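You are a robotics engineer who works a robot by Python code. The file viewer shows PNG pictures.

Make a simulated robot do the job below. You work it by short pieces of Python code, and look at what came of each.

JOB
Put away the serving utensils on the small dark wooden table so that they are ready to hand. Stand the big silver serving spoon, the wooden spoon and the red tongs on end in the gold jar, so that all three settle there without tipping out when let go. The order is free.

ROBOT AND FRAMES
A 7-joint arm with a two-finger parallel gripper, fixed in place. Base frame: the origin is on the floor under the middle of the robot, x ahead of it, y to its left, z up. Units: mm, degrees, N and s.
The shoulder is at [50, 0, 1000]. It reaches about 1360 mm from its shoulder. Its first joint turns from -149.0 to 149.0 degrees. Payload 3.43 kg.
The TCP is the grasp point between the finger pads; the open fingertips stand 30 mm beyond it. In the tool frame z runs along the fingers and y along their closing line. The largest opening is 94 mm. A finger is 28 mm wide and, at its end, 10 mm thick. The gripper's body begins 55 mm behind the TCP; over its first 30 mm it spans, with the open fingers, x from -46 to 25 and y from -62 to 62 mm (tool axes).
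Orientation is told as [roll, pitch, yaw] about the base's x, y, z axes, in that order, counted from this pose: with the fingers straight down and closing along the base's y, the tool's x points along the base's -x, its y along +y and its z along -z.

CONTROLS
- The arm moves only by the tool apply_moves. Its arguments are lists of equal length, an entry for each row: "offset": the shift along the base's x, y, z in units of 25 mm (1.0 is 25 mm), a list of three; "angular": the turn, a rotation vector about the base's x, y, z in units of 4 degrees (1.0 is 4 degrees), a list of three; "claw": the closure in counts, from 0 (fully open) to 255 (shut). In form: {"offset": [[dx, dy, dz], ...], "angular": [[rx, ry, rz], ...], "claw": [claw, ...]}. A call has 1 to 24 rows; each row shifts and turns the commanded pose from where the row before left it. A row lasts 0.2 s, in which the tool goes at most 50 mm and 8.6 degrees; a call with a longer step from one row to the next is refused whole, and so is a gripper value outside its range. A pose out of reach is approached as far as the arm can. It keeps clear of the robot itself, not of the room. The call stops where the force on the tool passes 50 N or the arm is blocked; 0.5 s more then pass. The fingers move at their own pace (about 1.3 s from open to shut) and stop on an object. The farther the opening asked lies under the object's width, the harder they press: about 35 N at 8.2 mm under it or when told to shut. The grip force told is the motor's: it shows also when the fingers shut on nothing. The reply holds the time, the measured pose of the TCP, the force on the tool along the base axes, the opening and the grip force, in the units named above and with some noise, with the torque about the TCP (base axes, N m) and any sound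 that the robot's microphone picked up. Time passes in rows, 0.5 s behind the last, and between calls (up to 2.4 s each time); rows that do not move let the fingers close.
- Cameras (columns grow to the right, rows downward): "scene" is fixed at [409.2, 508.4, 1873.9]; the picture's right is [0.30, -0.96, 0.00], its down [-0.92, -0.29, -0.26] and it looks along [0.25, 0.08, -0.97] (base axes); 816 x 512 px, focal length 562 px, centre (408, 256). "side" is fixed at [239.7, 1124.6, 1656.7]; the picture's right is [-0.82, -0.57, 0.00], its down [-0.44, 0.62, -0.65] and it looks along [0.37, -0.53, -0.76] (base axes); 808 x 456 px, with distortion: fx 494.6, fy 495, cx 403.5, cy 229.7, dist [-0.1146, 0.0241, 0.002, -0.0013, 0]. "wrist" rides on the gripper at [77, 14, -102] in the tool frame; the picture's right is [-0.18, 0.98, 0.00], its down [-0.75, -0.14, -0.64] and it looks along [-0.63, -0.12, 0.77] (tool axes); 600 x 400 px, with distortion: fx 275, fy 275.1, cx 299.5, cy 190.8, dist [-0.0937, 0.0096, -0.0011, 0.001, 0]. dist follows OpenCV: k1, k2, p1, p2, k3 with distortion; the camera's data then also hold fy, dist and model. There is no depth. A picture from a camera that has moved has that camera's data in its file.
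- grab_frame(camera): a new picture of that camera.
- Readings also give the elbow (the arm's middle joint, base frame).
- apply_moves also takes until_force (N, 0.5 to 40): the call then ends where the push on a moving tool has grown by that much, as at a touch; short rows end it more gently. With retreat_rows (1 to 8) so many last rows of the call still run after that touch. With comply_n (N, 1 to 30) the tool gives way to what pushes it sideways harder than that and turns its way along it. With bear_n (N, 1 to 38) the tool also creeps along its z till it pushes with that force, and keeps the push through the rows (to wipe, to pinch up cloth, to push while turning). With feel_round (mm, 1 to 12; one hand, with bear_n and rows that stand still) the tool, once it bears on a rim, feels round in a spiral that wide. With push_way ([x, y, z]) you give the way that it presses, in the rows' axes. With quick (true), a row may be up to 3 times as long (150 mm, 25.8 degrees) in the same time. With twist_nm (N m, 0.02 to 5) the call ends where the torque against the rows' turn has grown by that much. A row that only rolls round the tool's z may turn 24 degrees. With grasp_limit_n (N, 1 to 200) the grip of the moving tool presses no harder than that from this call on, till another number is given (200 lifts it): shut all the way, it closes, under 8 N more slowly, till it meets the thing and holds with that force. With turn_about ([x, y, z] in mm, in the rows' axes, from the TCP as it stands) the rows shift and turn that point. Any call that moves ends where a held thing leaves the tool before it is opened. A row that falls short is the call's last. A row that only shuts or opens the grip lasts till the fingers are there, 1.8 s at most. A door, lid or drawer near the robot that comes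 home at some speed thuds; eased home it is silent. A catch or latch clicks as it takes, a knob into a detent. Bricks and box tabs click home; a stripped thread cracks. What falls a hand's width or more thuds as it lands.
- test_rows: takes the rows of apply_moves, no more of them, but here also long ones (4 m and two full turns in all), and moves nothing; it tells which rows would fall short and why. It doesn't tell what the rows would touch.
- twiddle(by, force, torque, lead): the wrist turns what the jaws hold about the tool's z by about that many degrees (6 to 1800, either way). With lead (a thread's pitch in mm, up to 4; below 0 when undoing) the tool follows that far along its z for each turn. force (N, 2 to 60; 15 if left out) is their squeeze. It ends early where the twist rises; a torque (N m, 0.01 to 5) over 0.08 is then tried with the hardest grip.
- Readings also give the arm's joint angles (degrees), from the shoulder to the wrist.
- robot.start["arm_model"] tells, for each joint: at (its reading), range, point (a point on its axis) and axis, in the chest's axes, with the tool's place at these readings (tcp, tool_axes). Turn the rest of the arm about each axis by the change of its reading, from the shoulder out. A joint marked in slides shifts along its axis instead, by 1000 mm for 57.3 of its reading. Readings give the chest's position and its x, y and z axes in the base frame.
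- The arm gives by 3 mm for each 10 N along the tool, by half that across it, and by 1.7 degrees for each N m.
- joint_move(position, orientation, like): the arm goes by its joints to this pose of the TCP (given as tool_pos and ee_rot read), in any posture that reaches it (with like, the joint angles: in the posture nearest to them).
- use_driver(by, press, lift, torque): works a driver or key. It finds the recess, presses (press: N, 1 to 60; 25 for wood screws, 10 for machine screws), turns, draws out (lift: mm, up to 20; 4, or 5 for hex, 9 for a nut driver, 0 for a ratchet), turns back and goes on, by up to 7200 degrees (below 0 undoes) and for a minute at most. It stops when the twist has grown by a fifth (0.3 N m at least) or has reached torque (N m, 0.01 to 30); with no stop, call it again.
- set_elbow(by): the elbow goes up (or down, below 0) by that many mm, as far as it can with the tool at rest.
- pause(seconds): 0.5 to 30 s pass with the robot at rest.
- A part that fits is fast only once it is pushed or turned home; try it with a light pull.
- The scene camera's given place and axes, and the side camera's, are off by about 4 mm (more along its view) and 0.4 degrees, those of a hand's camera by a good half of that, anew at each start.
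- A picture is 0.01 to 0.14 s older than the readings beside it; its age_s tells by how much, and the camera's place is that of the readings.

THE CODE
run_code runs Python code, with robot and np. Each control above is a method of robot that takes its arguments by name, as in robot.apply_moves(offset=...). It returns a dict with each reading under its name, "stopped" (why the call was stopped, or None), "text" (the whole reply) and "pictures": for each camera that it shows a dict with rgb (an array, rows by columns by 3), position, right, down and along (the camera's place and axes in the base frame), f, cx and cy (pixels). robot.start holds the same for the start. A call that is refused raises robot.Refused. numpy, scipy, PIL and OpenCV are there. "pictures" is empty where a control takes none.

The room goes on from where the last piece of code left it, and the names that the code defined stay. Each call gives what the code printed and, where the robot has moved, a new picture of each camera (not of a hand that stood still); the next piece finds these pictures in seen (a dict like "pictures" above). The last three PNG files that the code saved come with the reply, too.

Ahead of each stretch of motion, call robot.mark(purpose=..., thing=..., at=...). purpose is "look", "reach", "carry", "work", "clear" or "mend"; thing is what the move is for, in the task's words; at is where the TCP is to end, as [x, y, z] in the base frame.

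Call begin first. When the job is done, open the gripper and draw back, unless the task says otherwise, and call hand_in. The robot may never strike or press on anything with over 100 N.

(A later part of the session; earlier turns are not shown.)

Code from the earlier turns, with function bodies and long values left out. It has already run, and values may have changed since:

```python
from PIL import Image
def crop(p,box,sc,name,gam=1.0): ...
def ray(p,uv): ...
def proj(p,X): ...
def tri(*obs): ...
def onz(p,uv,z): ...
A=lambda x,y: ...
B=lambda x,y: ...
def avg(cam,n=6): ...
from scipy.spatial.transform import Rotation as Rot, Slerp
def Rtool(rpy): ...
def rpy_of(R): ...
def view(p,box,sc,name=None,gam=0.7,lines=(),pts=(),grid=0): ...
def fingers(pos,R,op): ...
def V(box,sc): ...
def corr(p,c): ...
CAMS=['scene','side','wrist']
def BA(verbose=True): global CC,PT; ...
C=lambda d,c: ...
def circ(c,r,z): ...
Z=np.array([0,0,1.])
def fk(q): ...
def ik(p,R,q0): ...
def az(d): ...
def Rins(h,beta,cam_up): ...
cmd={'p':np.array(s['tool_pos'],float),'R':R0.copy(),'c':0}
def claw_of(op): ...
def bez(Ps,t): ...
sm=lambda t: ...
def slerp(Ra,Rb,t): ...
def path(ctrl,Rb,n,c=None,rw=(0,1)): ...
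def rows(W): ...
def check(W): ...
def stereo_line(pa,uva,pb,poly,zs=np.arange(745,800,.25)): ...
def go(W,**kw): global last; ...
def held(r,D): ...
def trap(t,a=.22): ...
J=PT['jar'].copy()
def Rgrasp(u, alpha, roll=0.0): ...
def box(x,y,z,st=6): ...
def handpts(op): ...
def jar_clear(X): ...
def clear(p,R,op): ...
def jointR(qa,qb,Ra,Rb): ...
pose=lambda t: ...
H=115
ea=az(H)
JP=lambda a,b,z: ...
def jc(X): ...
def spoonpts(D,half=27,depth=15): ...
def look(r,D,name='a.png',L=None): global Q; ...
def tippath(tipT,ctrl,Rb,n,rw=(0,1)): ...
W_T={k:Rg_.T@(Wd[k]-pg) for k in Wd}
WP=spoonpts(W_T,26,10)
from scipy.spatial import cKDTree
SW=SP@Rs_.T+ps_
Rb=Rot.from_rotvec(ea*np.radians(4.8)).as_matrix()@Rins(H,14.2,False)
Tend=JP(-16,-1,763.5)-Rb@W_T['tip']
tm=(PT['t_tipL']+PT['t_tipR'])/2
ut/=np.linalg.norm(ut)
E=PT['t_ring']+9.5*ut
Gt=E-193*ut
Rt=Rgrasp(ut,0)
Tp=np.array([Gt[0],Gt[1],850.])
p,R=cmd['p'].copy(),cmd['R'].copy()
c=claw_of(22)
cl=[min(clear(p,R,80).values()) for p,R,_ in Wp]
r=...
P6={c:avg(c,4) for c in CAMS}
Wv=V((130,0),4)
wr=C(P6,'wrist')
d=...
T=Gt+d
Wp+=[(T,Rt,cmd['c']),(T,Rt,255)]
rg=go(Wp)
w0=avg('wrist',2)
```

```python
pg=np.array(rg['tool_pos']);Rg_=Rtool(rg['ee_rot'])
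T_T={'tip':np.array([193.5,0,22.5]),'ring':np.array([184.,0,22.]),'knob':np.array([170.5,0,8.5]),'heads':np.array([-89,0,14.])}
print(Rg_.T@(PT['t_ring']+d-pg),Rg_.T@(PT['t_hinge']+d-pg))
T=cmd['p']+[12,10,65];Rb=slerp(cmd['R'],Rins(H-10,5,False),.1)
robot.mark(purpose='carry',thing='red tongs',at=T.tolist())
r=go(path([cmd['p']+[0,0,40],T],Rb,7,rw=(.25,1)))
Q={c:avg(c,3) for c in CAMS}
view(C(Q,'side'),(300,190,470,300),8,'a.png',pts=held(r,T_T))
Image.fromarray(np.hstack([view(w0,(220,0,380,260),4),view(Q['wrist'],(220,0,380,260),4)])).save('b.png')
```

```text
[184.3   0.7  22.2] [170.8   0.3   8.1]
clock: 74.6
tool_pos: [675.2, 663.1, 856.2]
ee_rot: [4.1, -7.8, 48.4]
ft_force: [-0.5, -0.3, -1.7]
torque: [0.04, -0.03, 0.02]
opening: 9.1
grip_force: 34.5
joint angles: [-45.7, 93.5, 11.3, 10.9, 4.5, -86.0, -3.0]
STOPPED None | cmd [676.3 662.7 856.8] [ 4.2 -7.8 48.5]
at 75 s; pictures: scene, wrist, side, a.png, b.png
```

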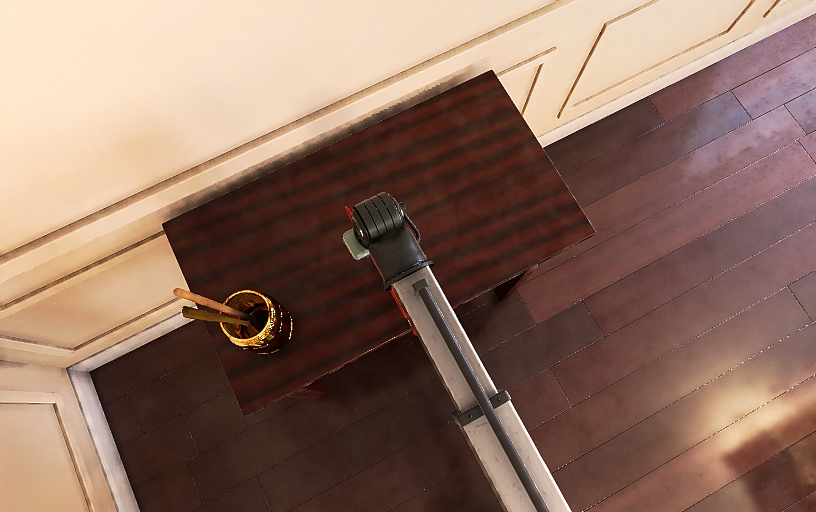

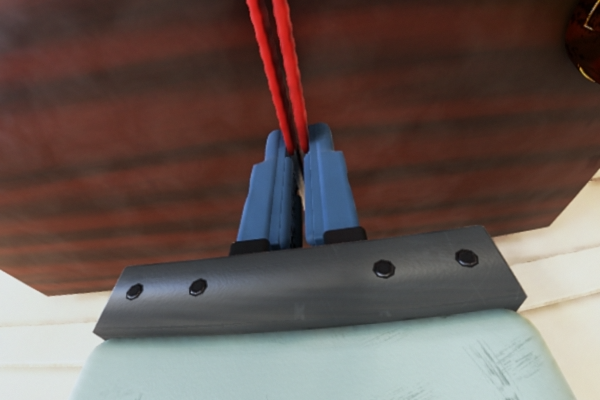

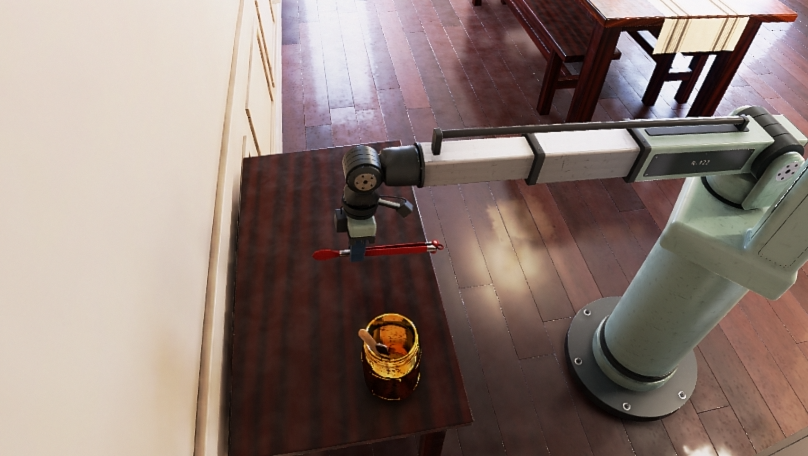

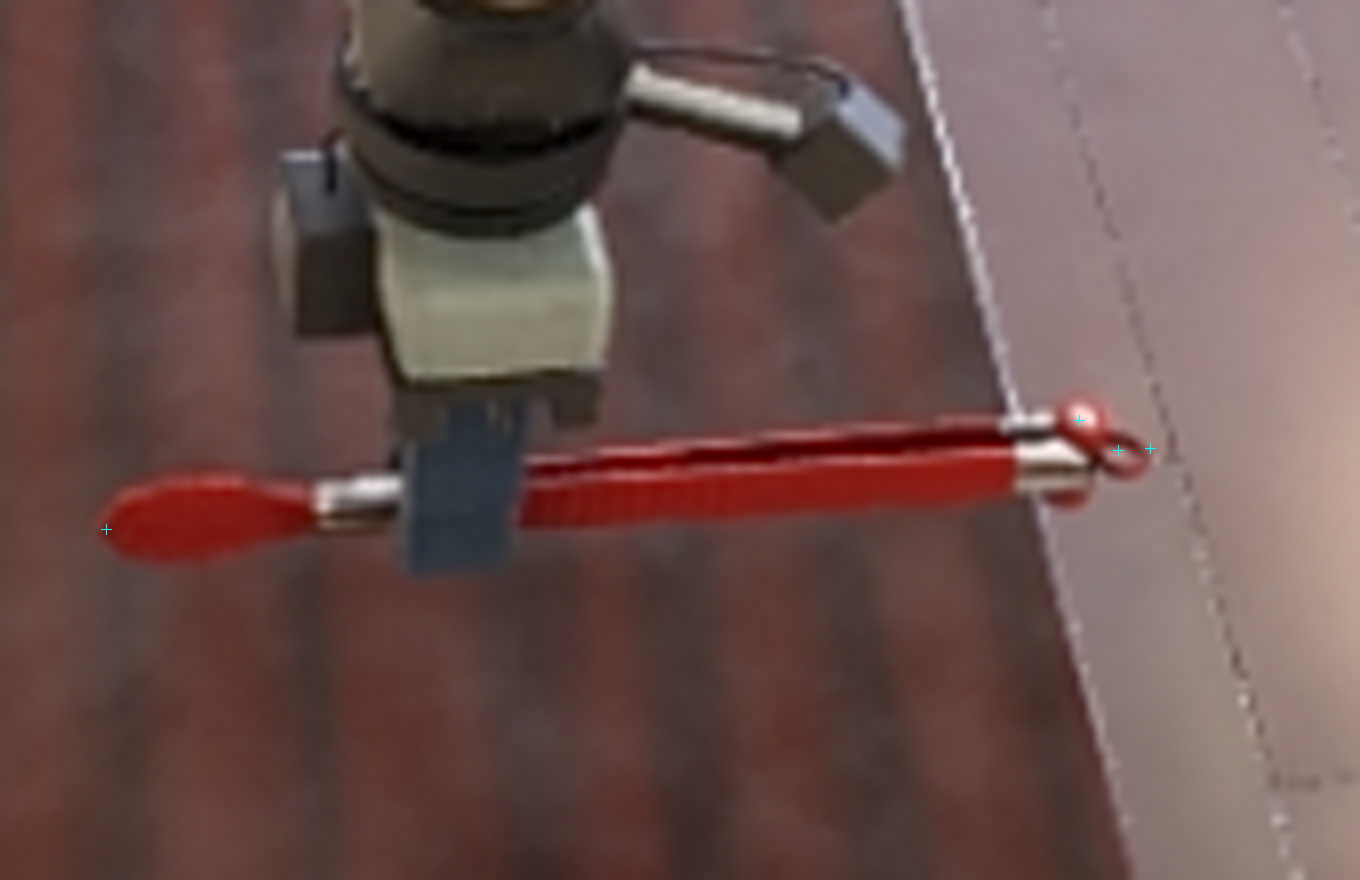

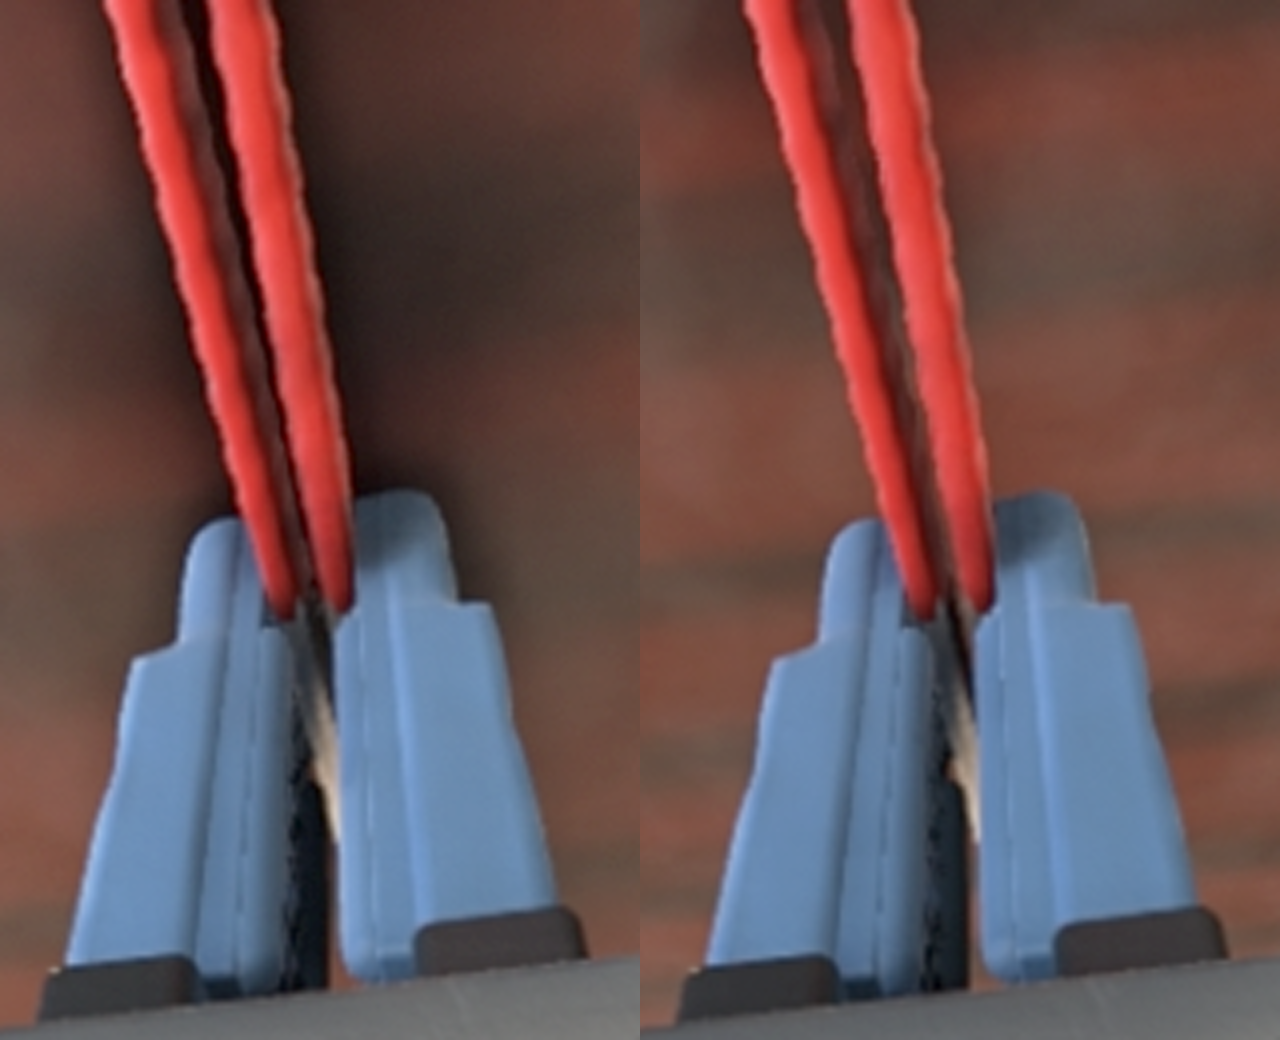

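```python
we,e=tri((C(P6,'side'),V((315,240),5)(234,462)),(C(P6,'scene'),V((150,220),5)(884-750,357)));print(jc(we),e)
wt=JP(-16,-1,766);ax=(wt-we)/np.linalg.norm(wt-we);zz=ea-ax*(ea@ax);zz/=np.linalg.norm(zz);Rw_=np.stack([ax,np.cross(zz,ax),zz],1)
cyl=np.array([[x,6.5*np.cos(t),22+6.5*np.sin(t)] for x in np.arange(-107,108,3) for t in np.linspace(0,2*np.pi,10)])
WW=(np.vstack([cyl,WP[90:]-[0,0,4]])-W_T['tip'])@Rw_.T+wt
tS=cKDTree(np.vstack([SW,WW]))
def tongpts(opn):
    X=[]
    for x in np.arange(-89,171,3):
        zc=15.5+x*.036;hh=10 if x>10 else (7 if x>-40 else 14)
        y=np.interp(x,[-89,171],[34 if opn else 2,7])
        X+=[[x,s_*(y+w),zc+k*hh] for s_ in(1,-1) for w in(-3,3) for k in(-1,0,1)]
    for t in np.linspace(0,2*np.pi,16):
        X+=[[171+7*np.cos(t),7*np.sin(t),21.7+k] for k in(-14,14)]+[[184+9.5*np.cos(t),9.5*np.sin(t),22.3]]
    return np.array(X)
TC,TO=tongpts(0),tongpts(1)
Ht=H-12
Rf=Rins(Ht,16.3,False);tipf=(-32,4)
p=JP(*tipf,766)-Rf@T_T['tip']
for X,op in ((TC,9),(TO,66)):
    Y=X@Rf.T+p;print('jar',round(jar_clear(Y),1),'spoons',round(tS.query(Y)[0].min(),1),clear(p,Rf,op),round(tS.query(handpts(op)['fing']@Rf.T+p)[0].min(),1),jc(p+Rf@[30,0,16.5]))
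print([round(tS.query(handpts(op)['fing']@Rf.T+p)[0].min(),1) for op in range(10,70,10)])
Rb=Rins(Ht,6,False);T=JP(-14,2,940)-Rb@T_T['tip'];pa=cmd['p'].copy()
Wp=path([pa+[10,20,170],T+[75,-45,65],T],Rb,23,rw=(0.0,.82))
cl=[round(jar_clear(TC@R.T+p)) for p,R,_ in Wp];lo=[round((TC@R.T+p)[:,2].min()) for p,R,_ in Wp]
hc=[min(clear(p,R,9).values()) for p,R,_ in Wp];print(cl,lo,hc);check(Wp)
if min(cl)>17 and min(lo)>795 and min(hc)>30:
    robot.mark(purpose='carry',thing='red tongs',at=T.tolist())
    r=go(Wp);look(r,T_T)
```

```text
[  66.   -25.5 1050. ] [0.9, 0.9]
jar 4.3 spoons 1.8 {'fing': 16, 'body': 29, 'cam': 62, 'wrist': 91} 4.7 [  7.3  -4.3 924.6]
jar 4.3 spoons 1.6 {'fing': 12, 'body': 29, 'cam': 62, 'wrist': 91} 18.0 [  7.3  -4.3 924.6]
[np.float64(4.6), np.float64(5.8), np.float64(7.7), np.float64(11.3), np.float64(12.8), np.float64(15.7)]
[191, 191, 189, 187, 184, 181, 174, 166, 158, 148, 135, 118, 95, 75, 58, 46, 35, 29, 28, 29, 30, 31, 31] [798, 802, 807, 814, 823, 834, 846, 860, 874, 888, 902, 915, 927, 938, 946, 951, 954, 954, 951, 948, 944, 941, 940] [149, 150, 151, 154, 159, 167, 164, 158, 155, 156, 161, 169, 178, 188, 195, 183, 172, 162, 154, 147, 142, 138, 136]
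max step 30.67456801205039 7.098089306413459
every row is in reach
clock: 79.6
tool_pos: [482.3, 801.8, 1133.4]
ee_rot: [-0.1, -84.2, 102.9]
ft_force: [0.3, -0.3, -1.7]
torque: [0.03, 0.0, -0.01]
opening: 9.1
grip_force: 34.1
joint angles: [-51.9, 101.3, 8.3, 8.0, 74.0, -53.5, -71.4]
STOPPED None | cmd [ 480.2  800.4 1134.8] [ -0. -84. 103.]
at 80 s; pictures: scene, wrist, side, a.png
```

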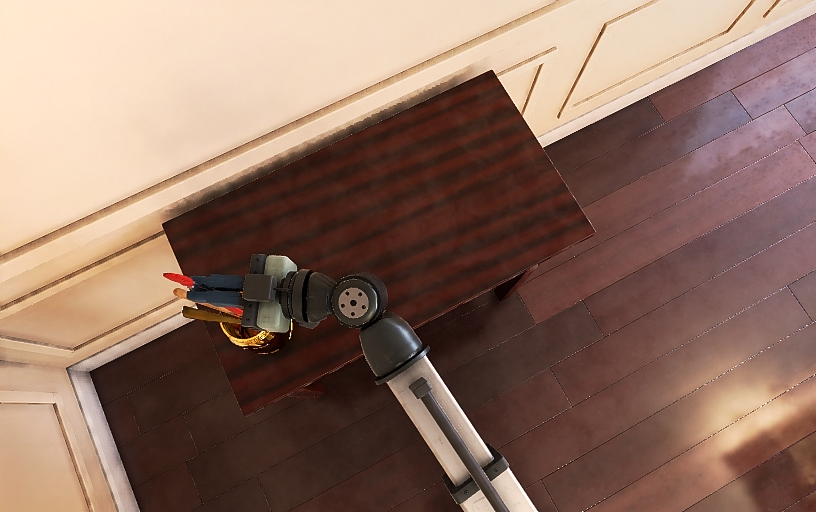

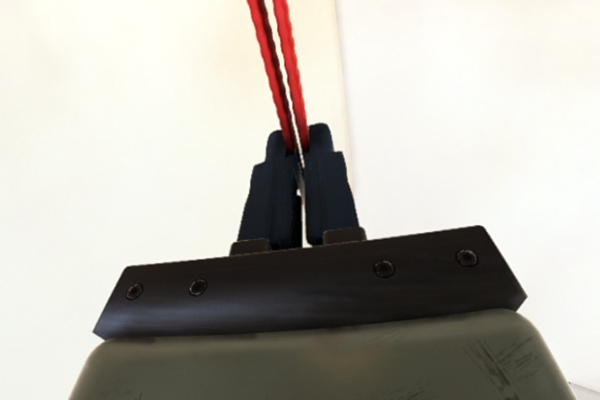

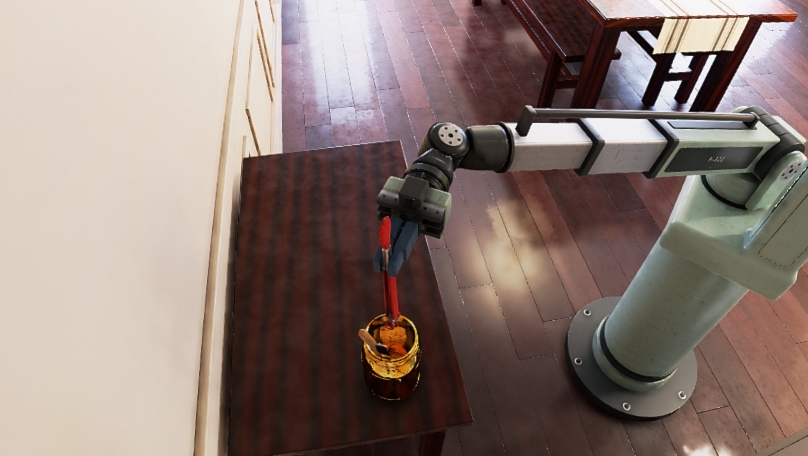

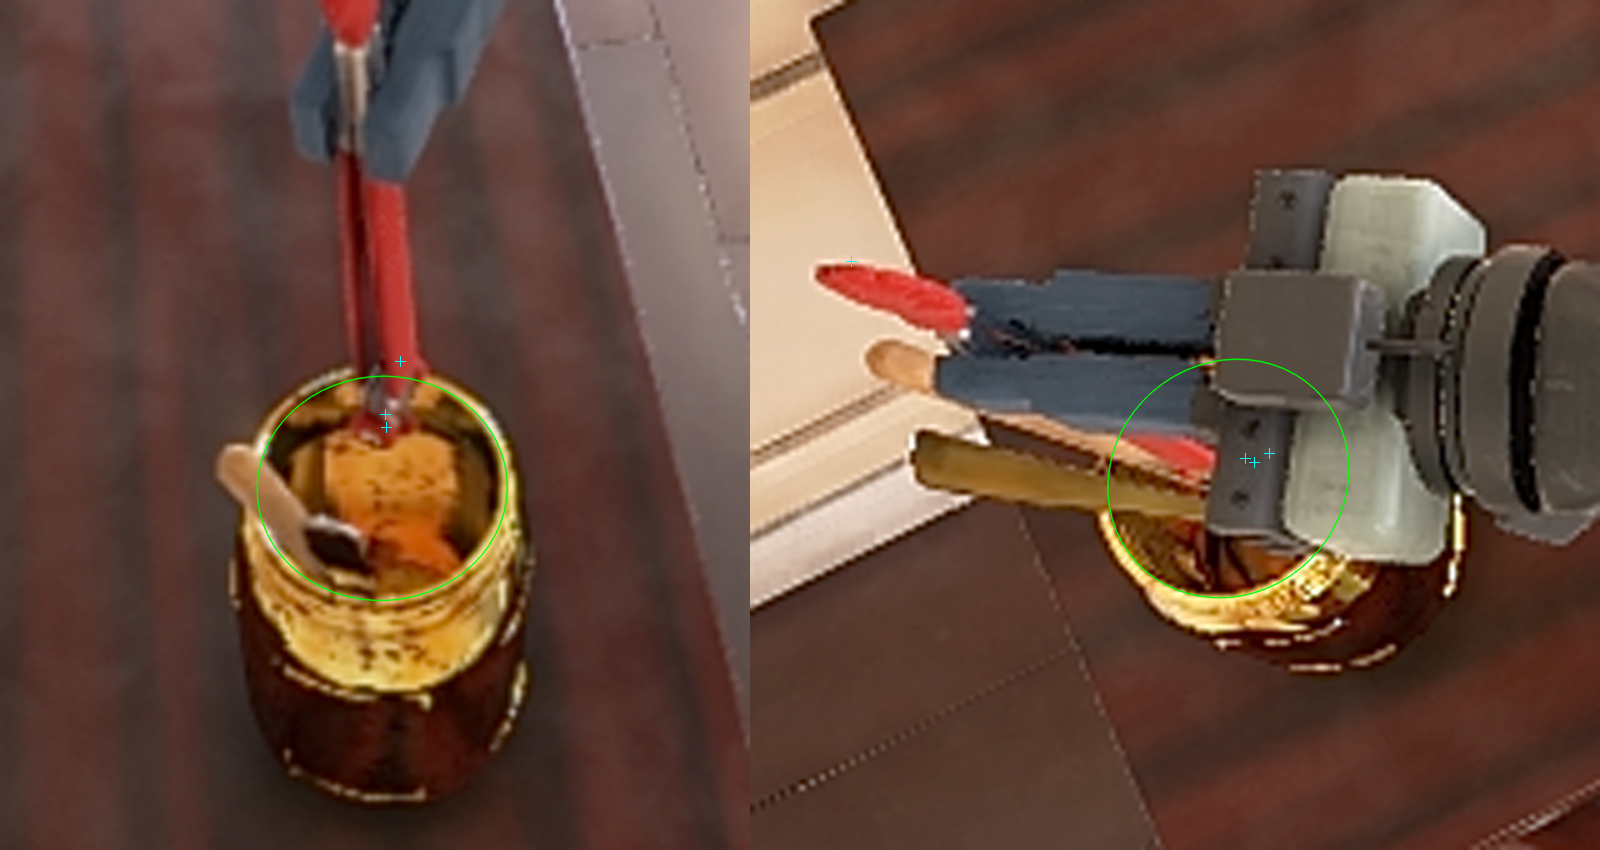

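```python
p=np.array(r['tool_pos']);R=Rtool(r['ee_rot'])
F=fingers(p,R,12)
a=view(C(Q,'side'),(350,200,440,345),7,pts=held(r,T_T),lines=F);b=view(C(Q,'scene'),(150,215,270,360),7,pts=held(r,T_T),lines=F+[np.array([p+R@T_T['heads'],p+R@T_T['tip']])])
Image.fromarray(np.hstack([a,b])).save('a.png')
X,e=tri((C(Q,'side'),(386,216.5)),(C(Q,'scene'),V((150,220),5)(814-750,272)));print(R.T@(X-p),e)
Wp=tippath(T_T['tip'],[JP(-17,2,880),JP(-30,4,840),JP(*tipf,784)],Rf,14,rw=(.35,1))
for p,R,_ in Wp+[(JP(*tipf,z)-Rf@T_T['tip'],Rf,0) for z in (775,766)]:
    X=TC@R.T+p;print(jc(p+R@T_T['tip']),'jar',round(jar_clear(X),1),'spoons',round(tS.query(X)[0].min(),1),round(tS.query(handpts(9)['fing']@R.T+p)[0].min(),1))
```

```text
[-100.2    6.2   15.9] [0.6, 0.6]
[-14.1   2.  937.4] jar 29.8 spoons 33.0 81.1
[-14.6   2.  930.2] jar 26.2 spoons 31.4 76.2
[-15.4   2.1 919.5] jar 18.0 spoons 29.1 69.7
[-16.8   2.2 906.4] jar 10.5 spoons 26.6 63.6
[-18.7   2.4 891.7] jar 8.1 spoons 24.1 59.9
[-20.9   2.7 876.3] jar 6.0 spoons 21.6 56.3
[-23.4   3.  860.5] jar 6.2 spoons 19.1 51.1
[-25.8   3.3 844.9] jar 8.0 spoons 16.5 44.6
[-28.    3.6 829.8] jar 6.4 spoons 13.5 37.3
[-29.7   3.8 815.7] jar 5.3 spoons 12.3 29.6
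[-30.9   3.9 803.2] jar 4.6 spoons 12.4 22.2
[-31.6   4.  793.2] jar 4.4 spoons 9.9 15.8
[-31.9   4.  786.4] jar 4.3 spoons 7.9 11.3
[-32.   4. 784.] jar 4.3 spoons 7.1 9.6
[-32.   4. 775.] jar 4.4 spoons 5.2 7.1
[-32.   4. 766.] jar 4.3 spoons 1.8 4.7
at 80 s; pictures: a.png
```

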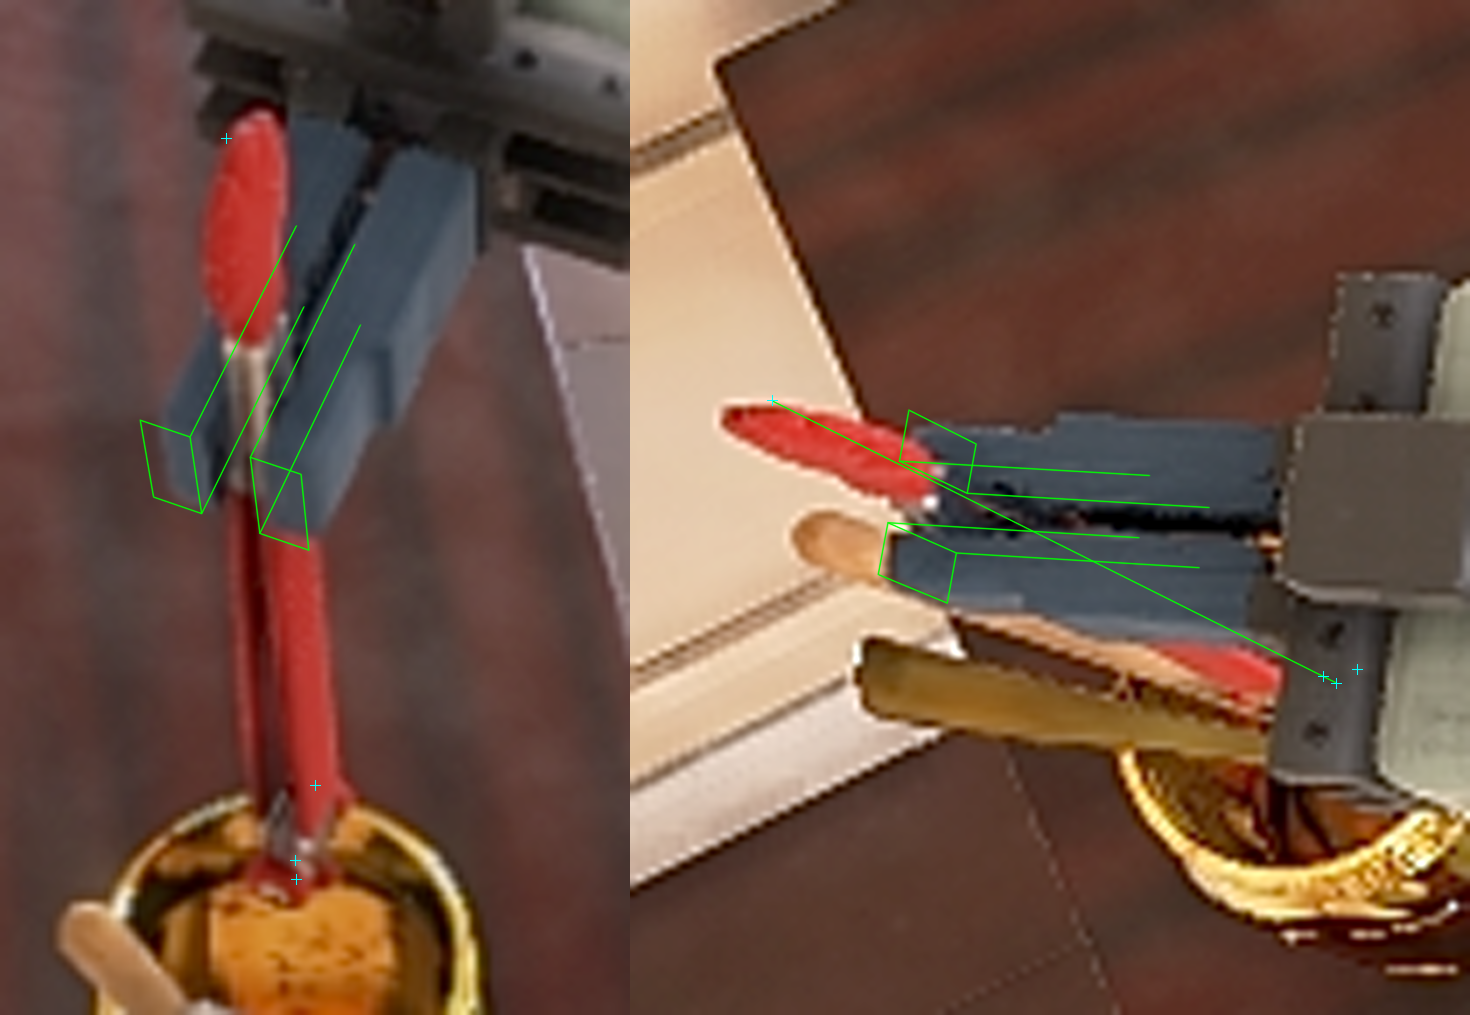

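```python
Rf=Rins(Ht,15.5,False);tipf=(-30.5,3.5)
Wp=tippath(T_T['tip'],[JP(-14,2,880),JP(-26,3,840),JP(*tipf,783)],Rf,14,rw=(.35,1))
Tend=JP(*tipf,761)-Rf@T_T['tip']
robot.mark(purpose='carry',thing='red tongs',at=Tend.tolist())
r=go(Wp)
if not r['stopped'] and np.linalg.norm(r['ft_force'])<4:
    p=cmd['p'].copy()
    r=go([(p+(Tend-p)*i/13,Rf,255) for i in range(1,14)],until_force=2.5)
print(jc(held(r,T_T)[0]))
look(r,T_T)
```

```text
clock: 82.7
tool_pos: [479.2, 816.5, 975.9]
ee_rot: [0.0, -74.6, 103.0]
ft_force: [0.6, -0.3, -1.1]
torque: [-0.01, -0.01, 0.03]
opening: 9.1
grip_force: 34.5
joint angles: [-53.1, 92.0, 8.4, 8.1, 68.7, -52.4, -75.0]
STOPPED None | cmd [478.5 816.2 975.5] [ -0.  -74.5 103. ]
clock: 85.9
tool_pos: [479.2, 816.9, 955.9]
ee_rot: [0.2, -74.5, 102.9]
ft_force: [0.2, -0.9, -0.2]
torque: [-0.11, -0.05, 0.05]
opening: 9.1
grip_force: 34.1
joint angles: [-53.0, 90.7, 8.4, 8.1, 69.5, -52.0, -76.5]
stopped in row 13: the force on the tool changed by as much as was asked; the commanded pose now lies on the row's line, as far along as the tool got
STOPPED stopped in row 13: the force on the tool changed by as much as was asked; the commanded pose now lies on the row's line, as far along as the tool got | cmd [479.2 816.9 955.9] [  0.2 -74.5 102.9]
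[-30.1   2.7 763.4]
at 86 s; pictures: scene, wrist, side, a.png
```

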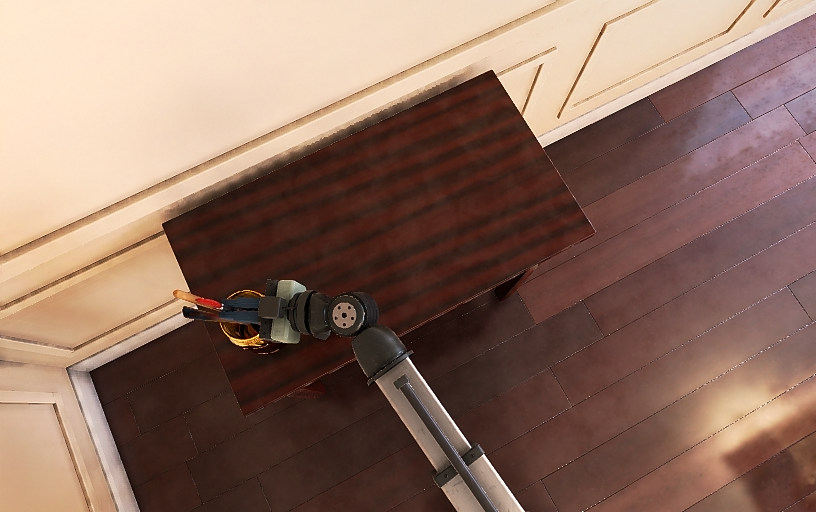

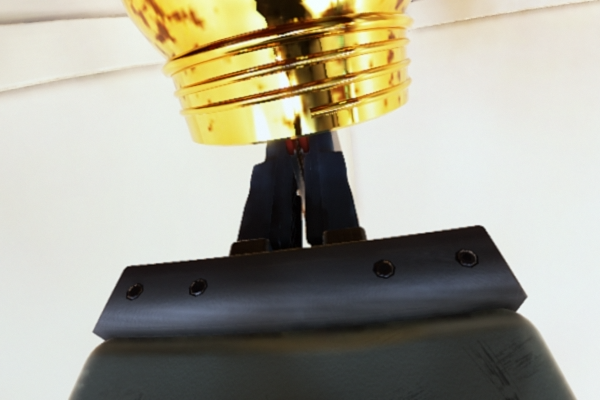

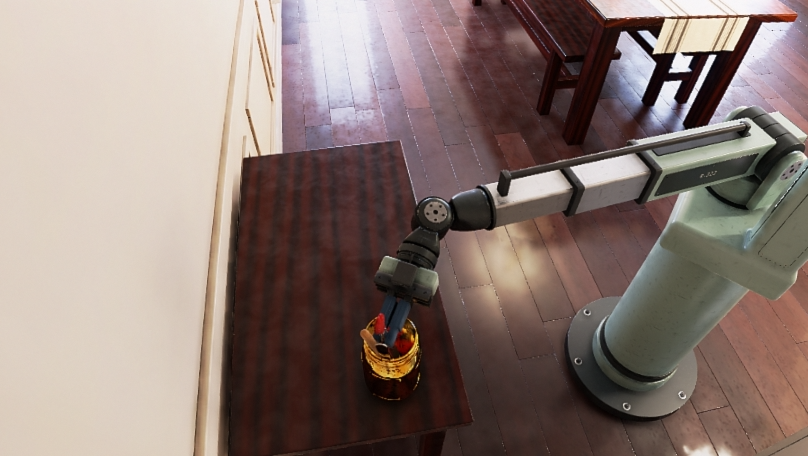

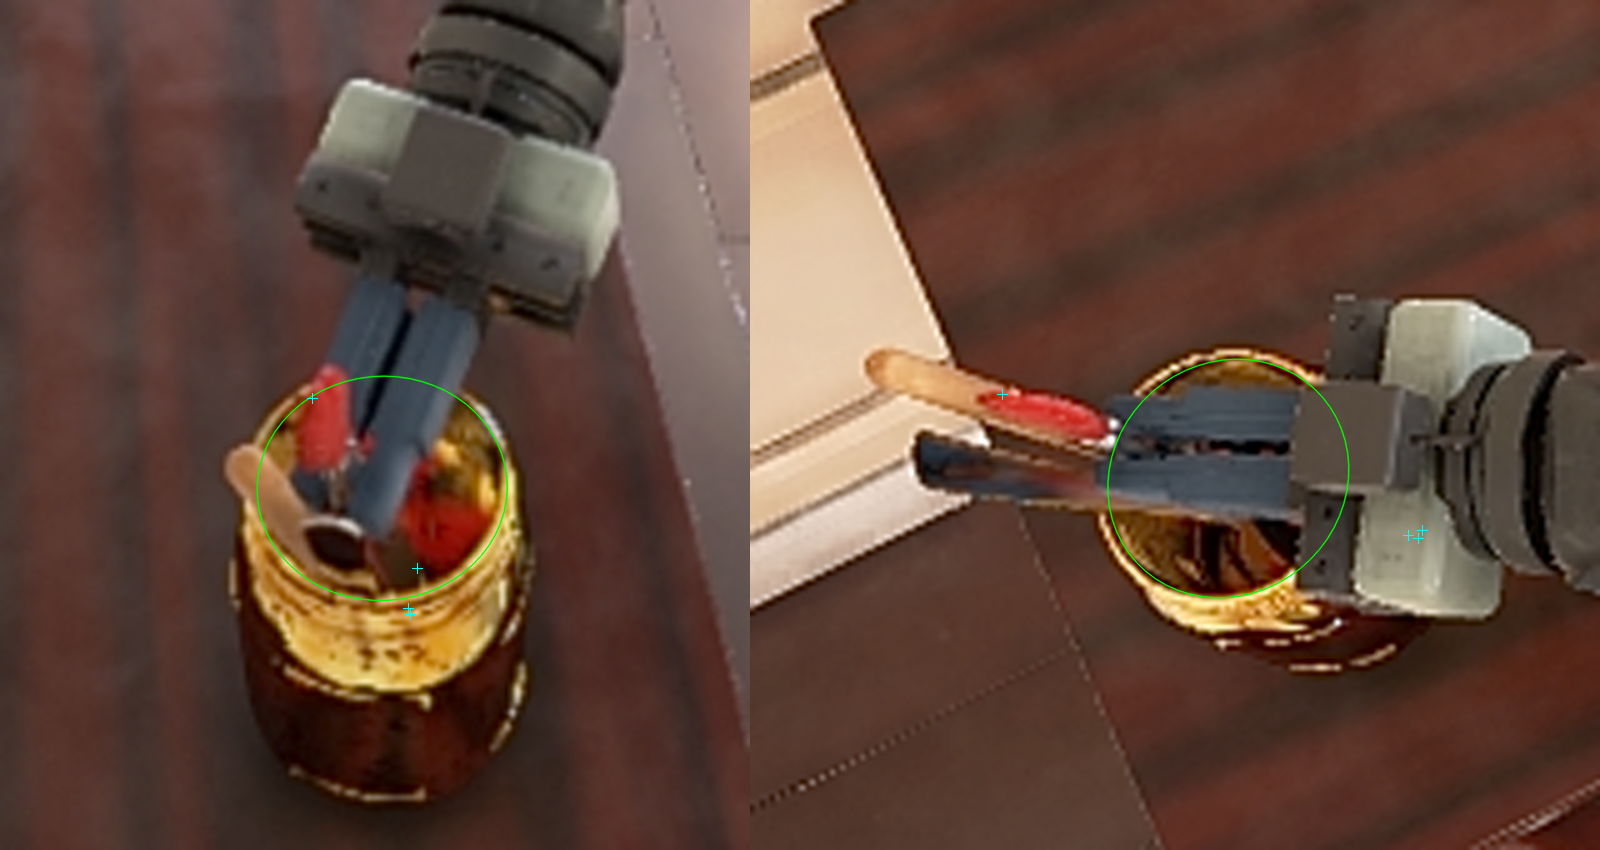

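```python
p,R=cmd['p'].copy(),cmd['R'].copy()
print(clear(p,R,80))
robot.mark(purpose='clear',thing='red tongs',at=p.tolist())
r=go([(p,R,claw_of(o)) for o in (14,24,34,44,54,64,74,80)])
look(r,T_T)
```

```text
{'fing': 10, 'body': 27, 'cam': 62, 'wrist': 90}
clock: 88.0
tool_pos: [479.1, 817.2, 955.9]
ee_rot: [0.3, -74.6, 102.8]
ft_force: [0.1, -0.4, 0.9]
mean force: [0.08, 0.0, -0.91]
torque: [0.02, 0.01, 0.01]
opening: 79.7
grip_force: 0.2
joint angles: [-53.0, 90.7, 8.4, 8.1, 69.8, -51.9, -76.6]
STOPPED None | cmd [479.2 816.9 955.9] [  0.2 -74.5 102.9]
at 88 s; pictures: scene, wrist, side, a.png
```

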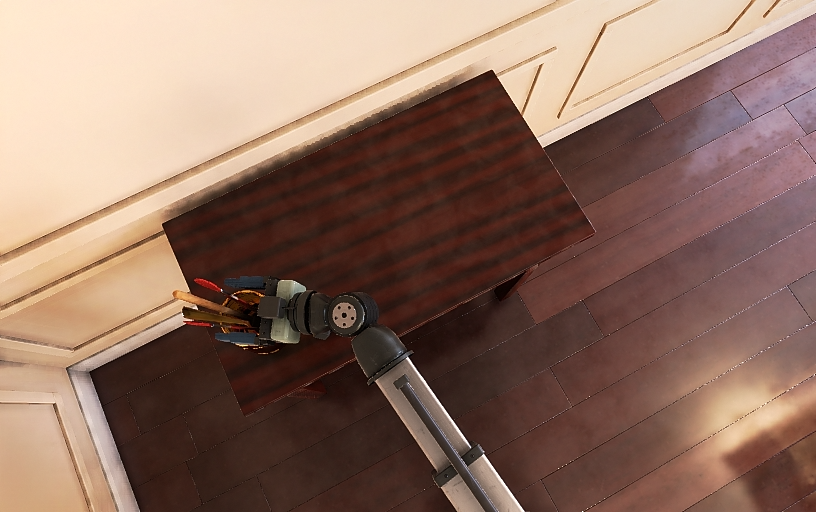

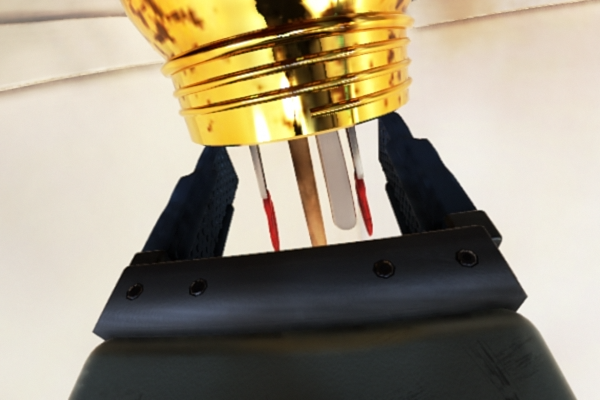

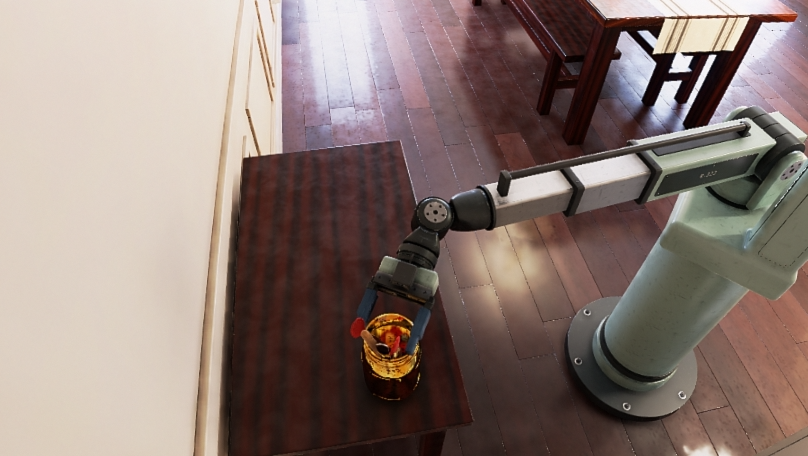

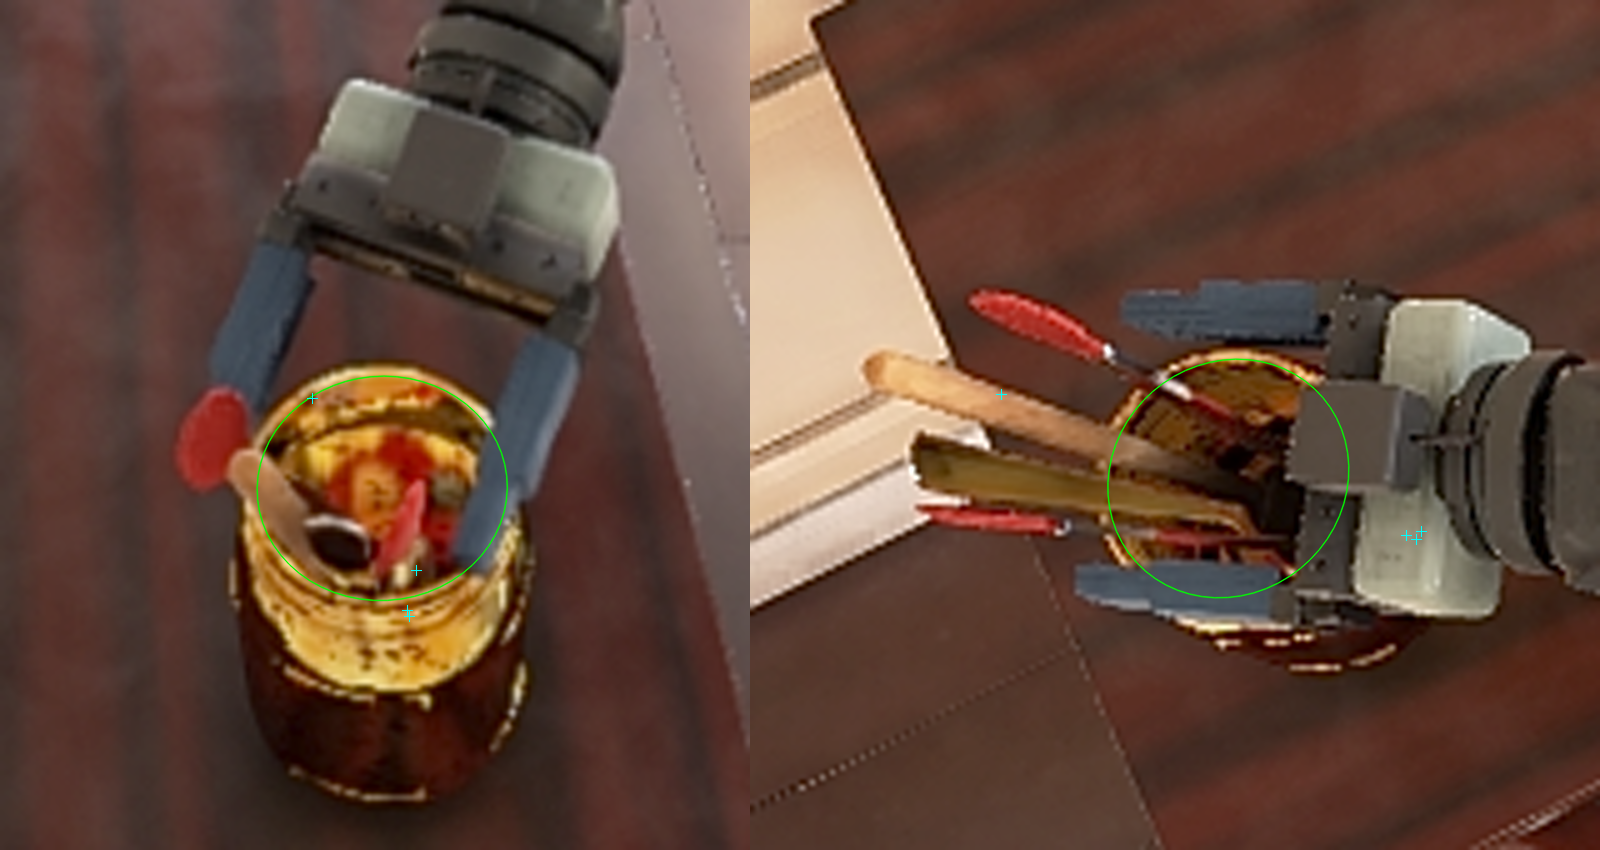

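```python
p,R=cmd['p'].copy(),cmd['R'].copy()
T=p-R[:,2]*200+[0,0,10]
robot.mark(purpose='clear',thing='red tongs',at=T.tolist())
r=go(path([T],R,11,0))
Qa={c:avg(c,3) for c in CAMS}
robot.pause(seconds=2)
look(r,{'a':np.zeros(3)},L=[circ(J,45,J[2]),circ(J,51,775)])
Image.fromarray(np.hstack([view(Qa['scene'],(160,265,310,365),5),view(Q['scene'],(160,265,310,365),5)])).save('b.png')
print(np.abs(Qa['scene']['rgb'][265:365,160:310].astype(int)-Q['scene']['rgb'][265:365,160:310]).max())
```

```text
clock: 90.5
tool_pos: [524.2, 628.9, 1020.0]
ee_rot: [0.4, -74.7, 102.7]
ft_force: [0.0, 0.0, 0.5]
torque: [0.01, -0.02, -0.01]
opening: 93.8
grip_force: 0.0
joint angles: [-40.4, 96.1, 5.4, 5.1, 70.0, -65.6, -75.7]
STOPPED None | cmd [ 522.9  629.2 1019.3] [  0.2 -74.5 102.9]
6
at 93 s; pictures: scene, wrist, side, a.png, b.png
```

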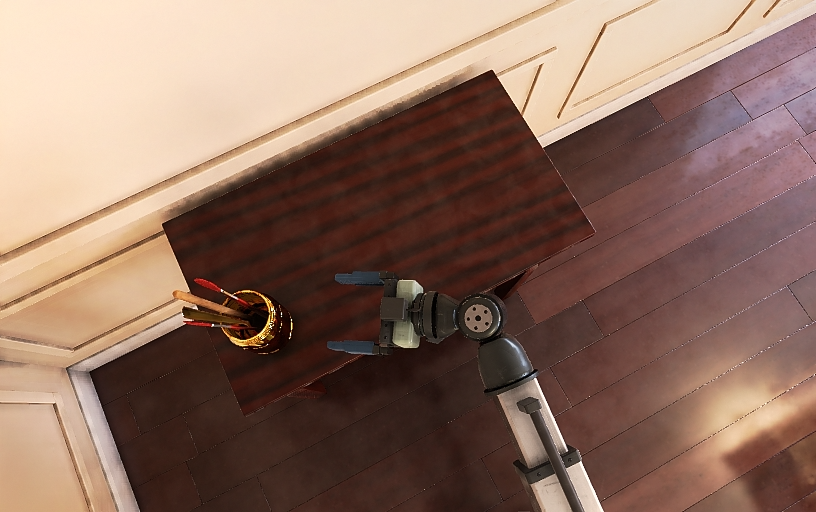

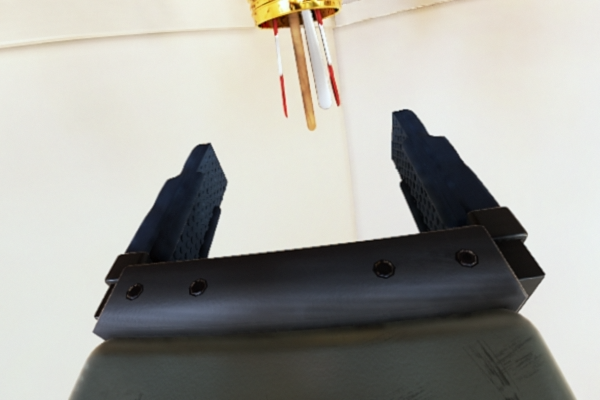

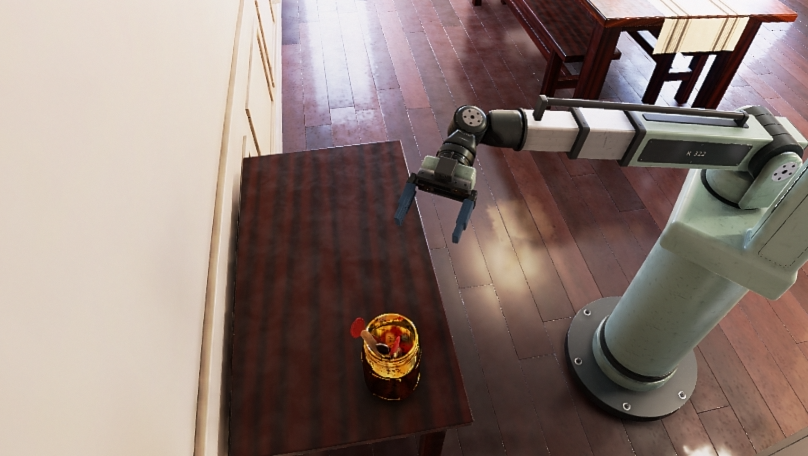

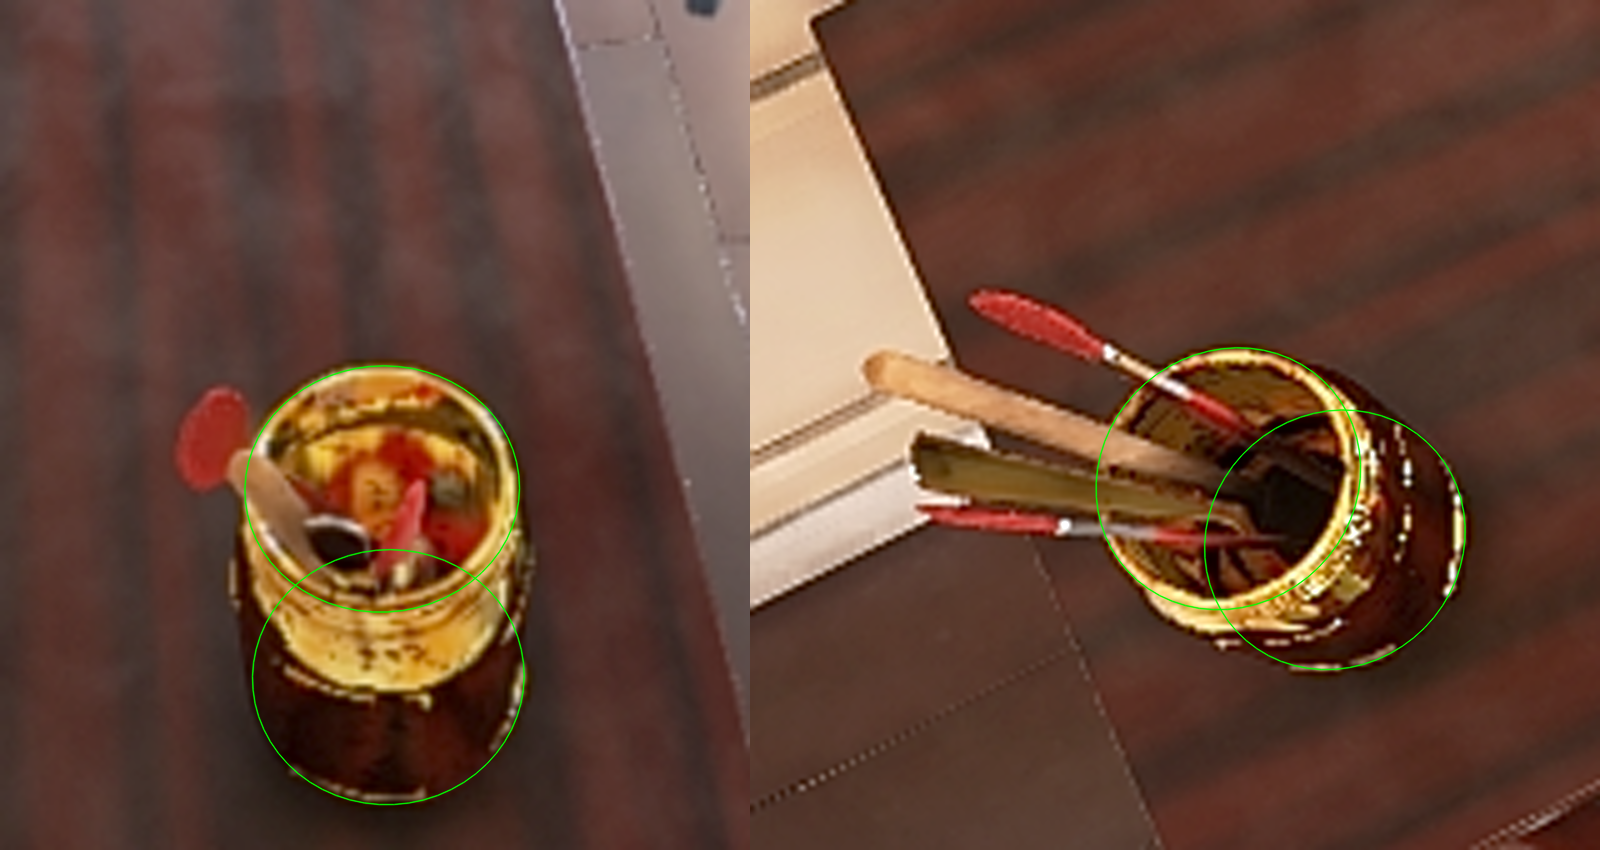

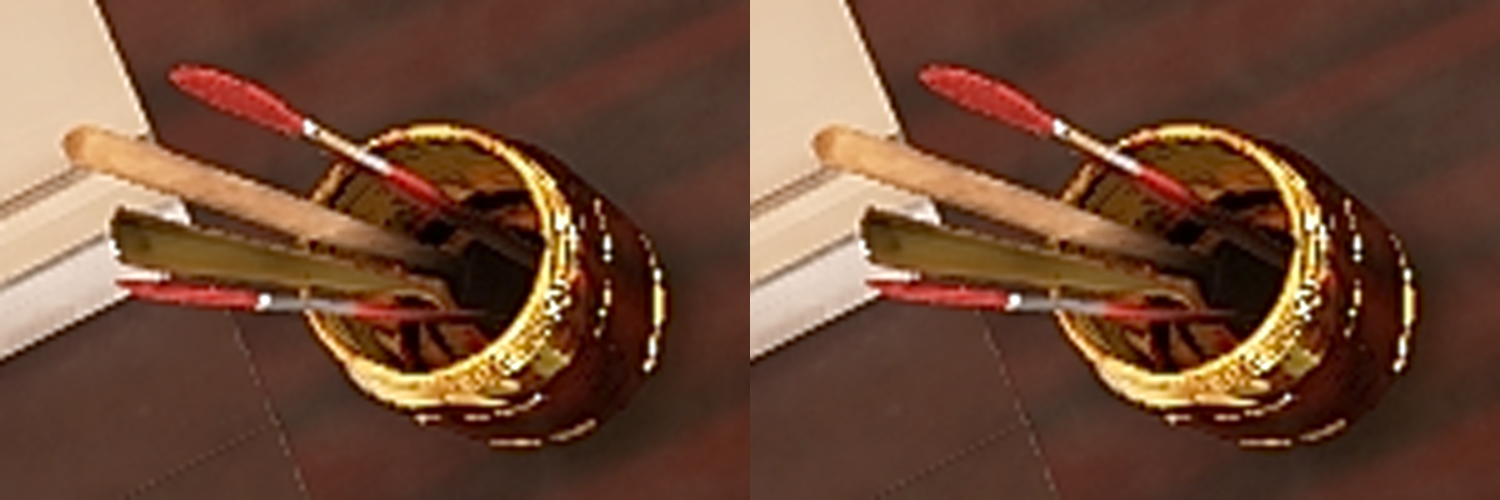

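Request:
hand_in()

```text
Handed in.
```

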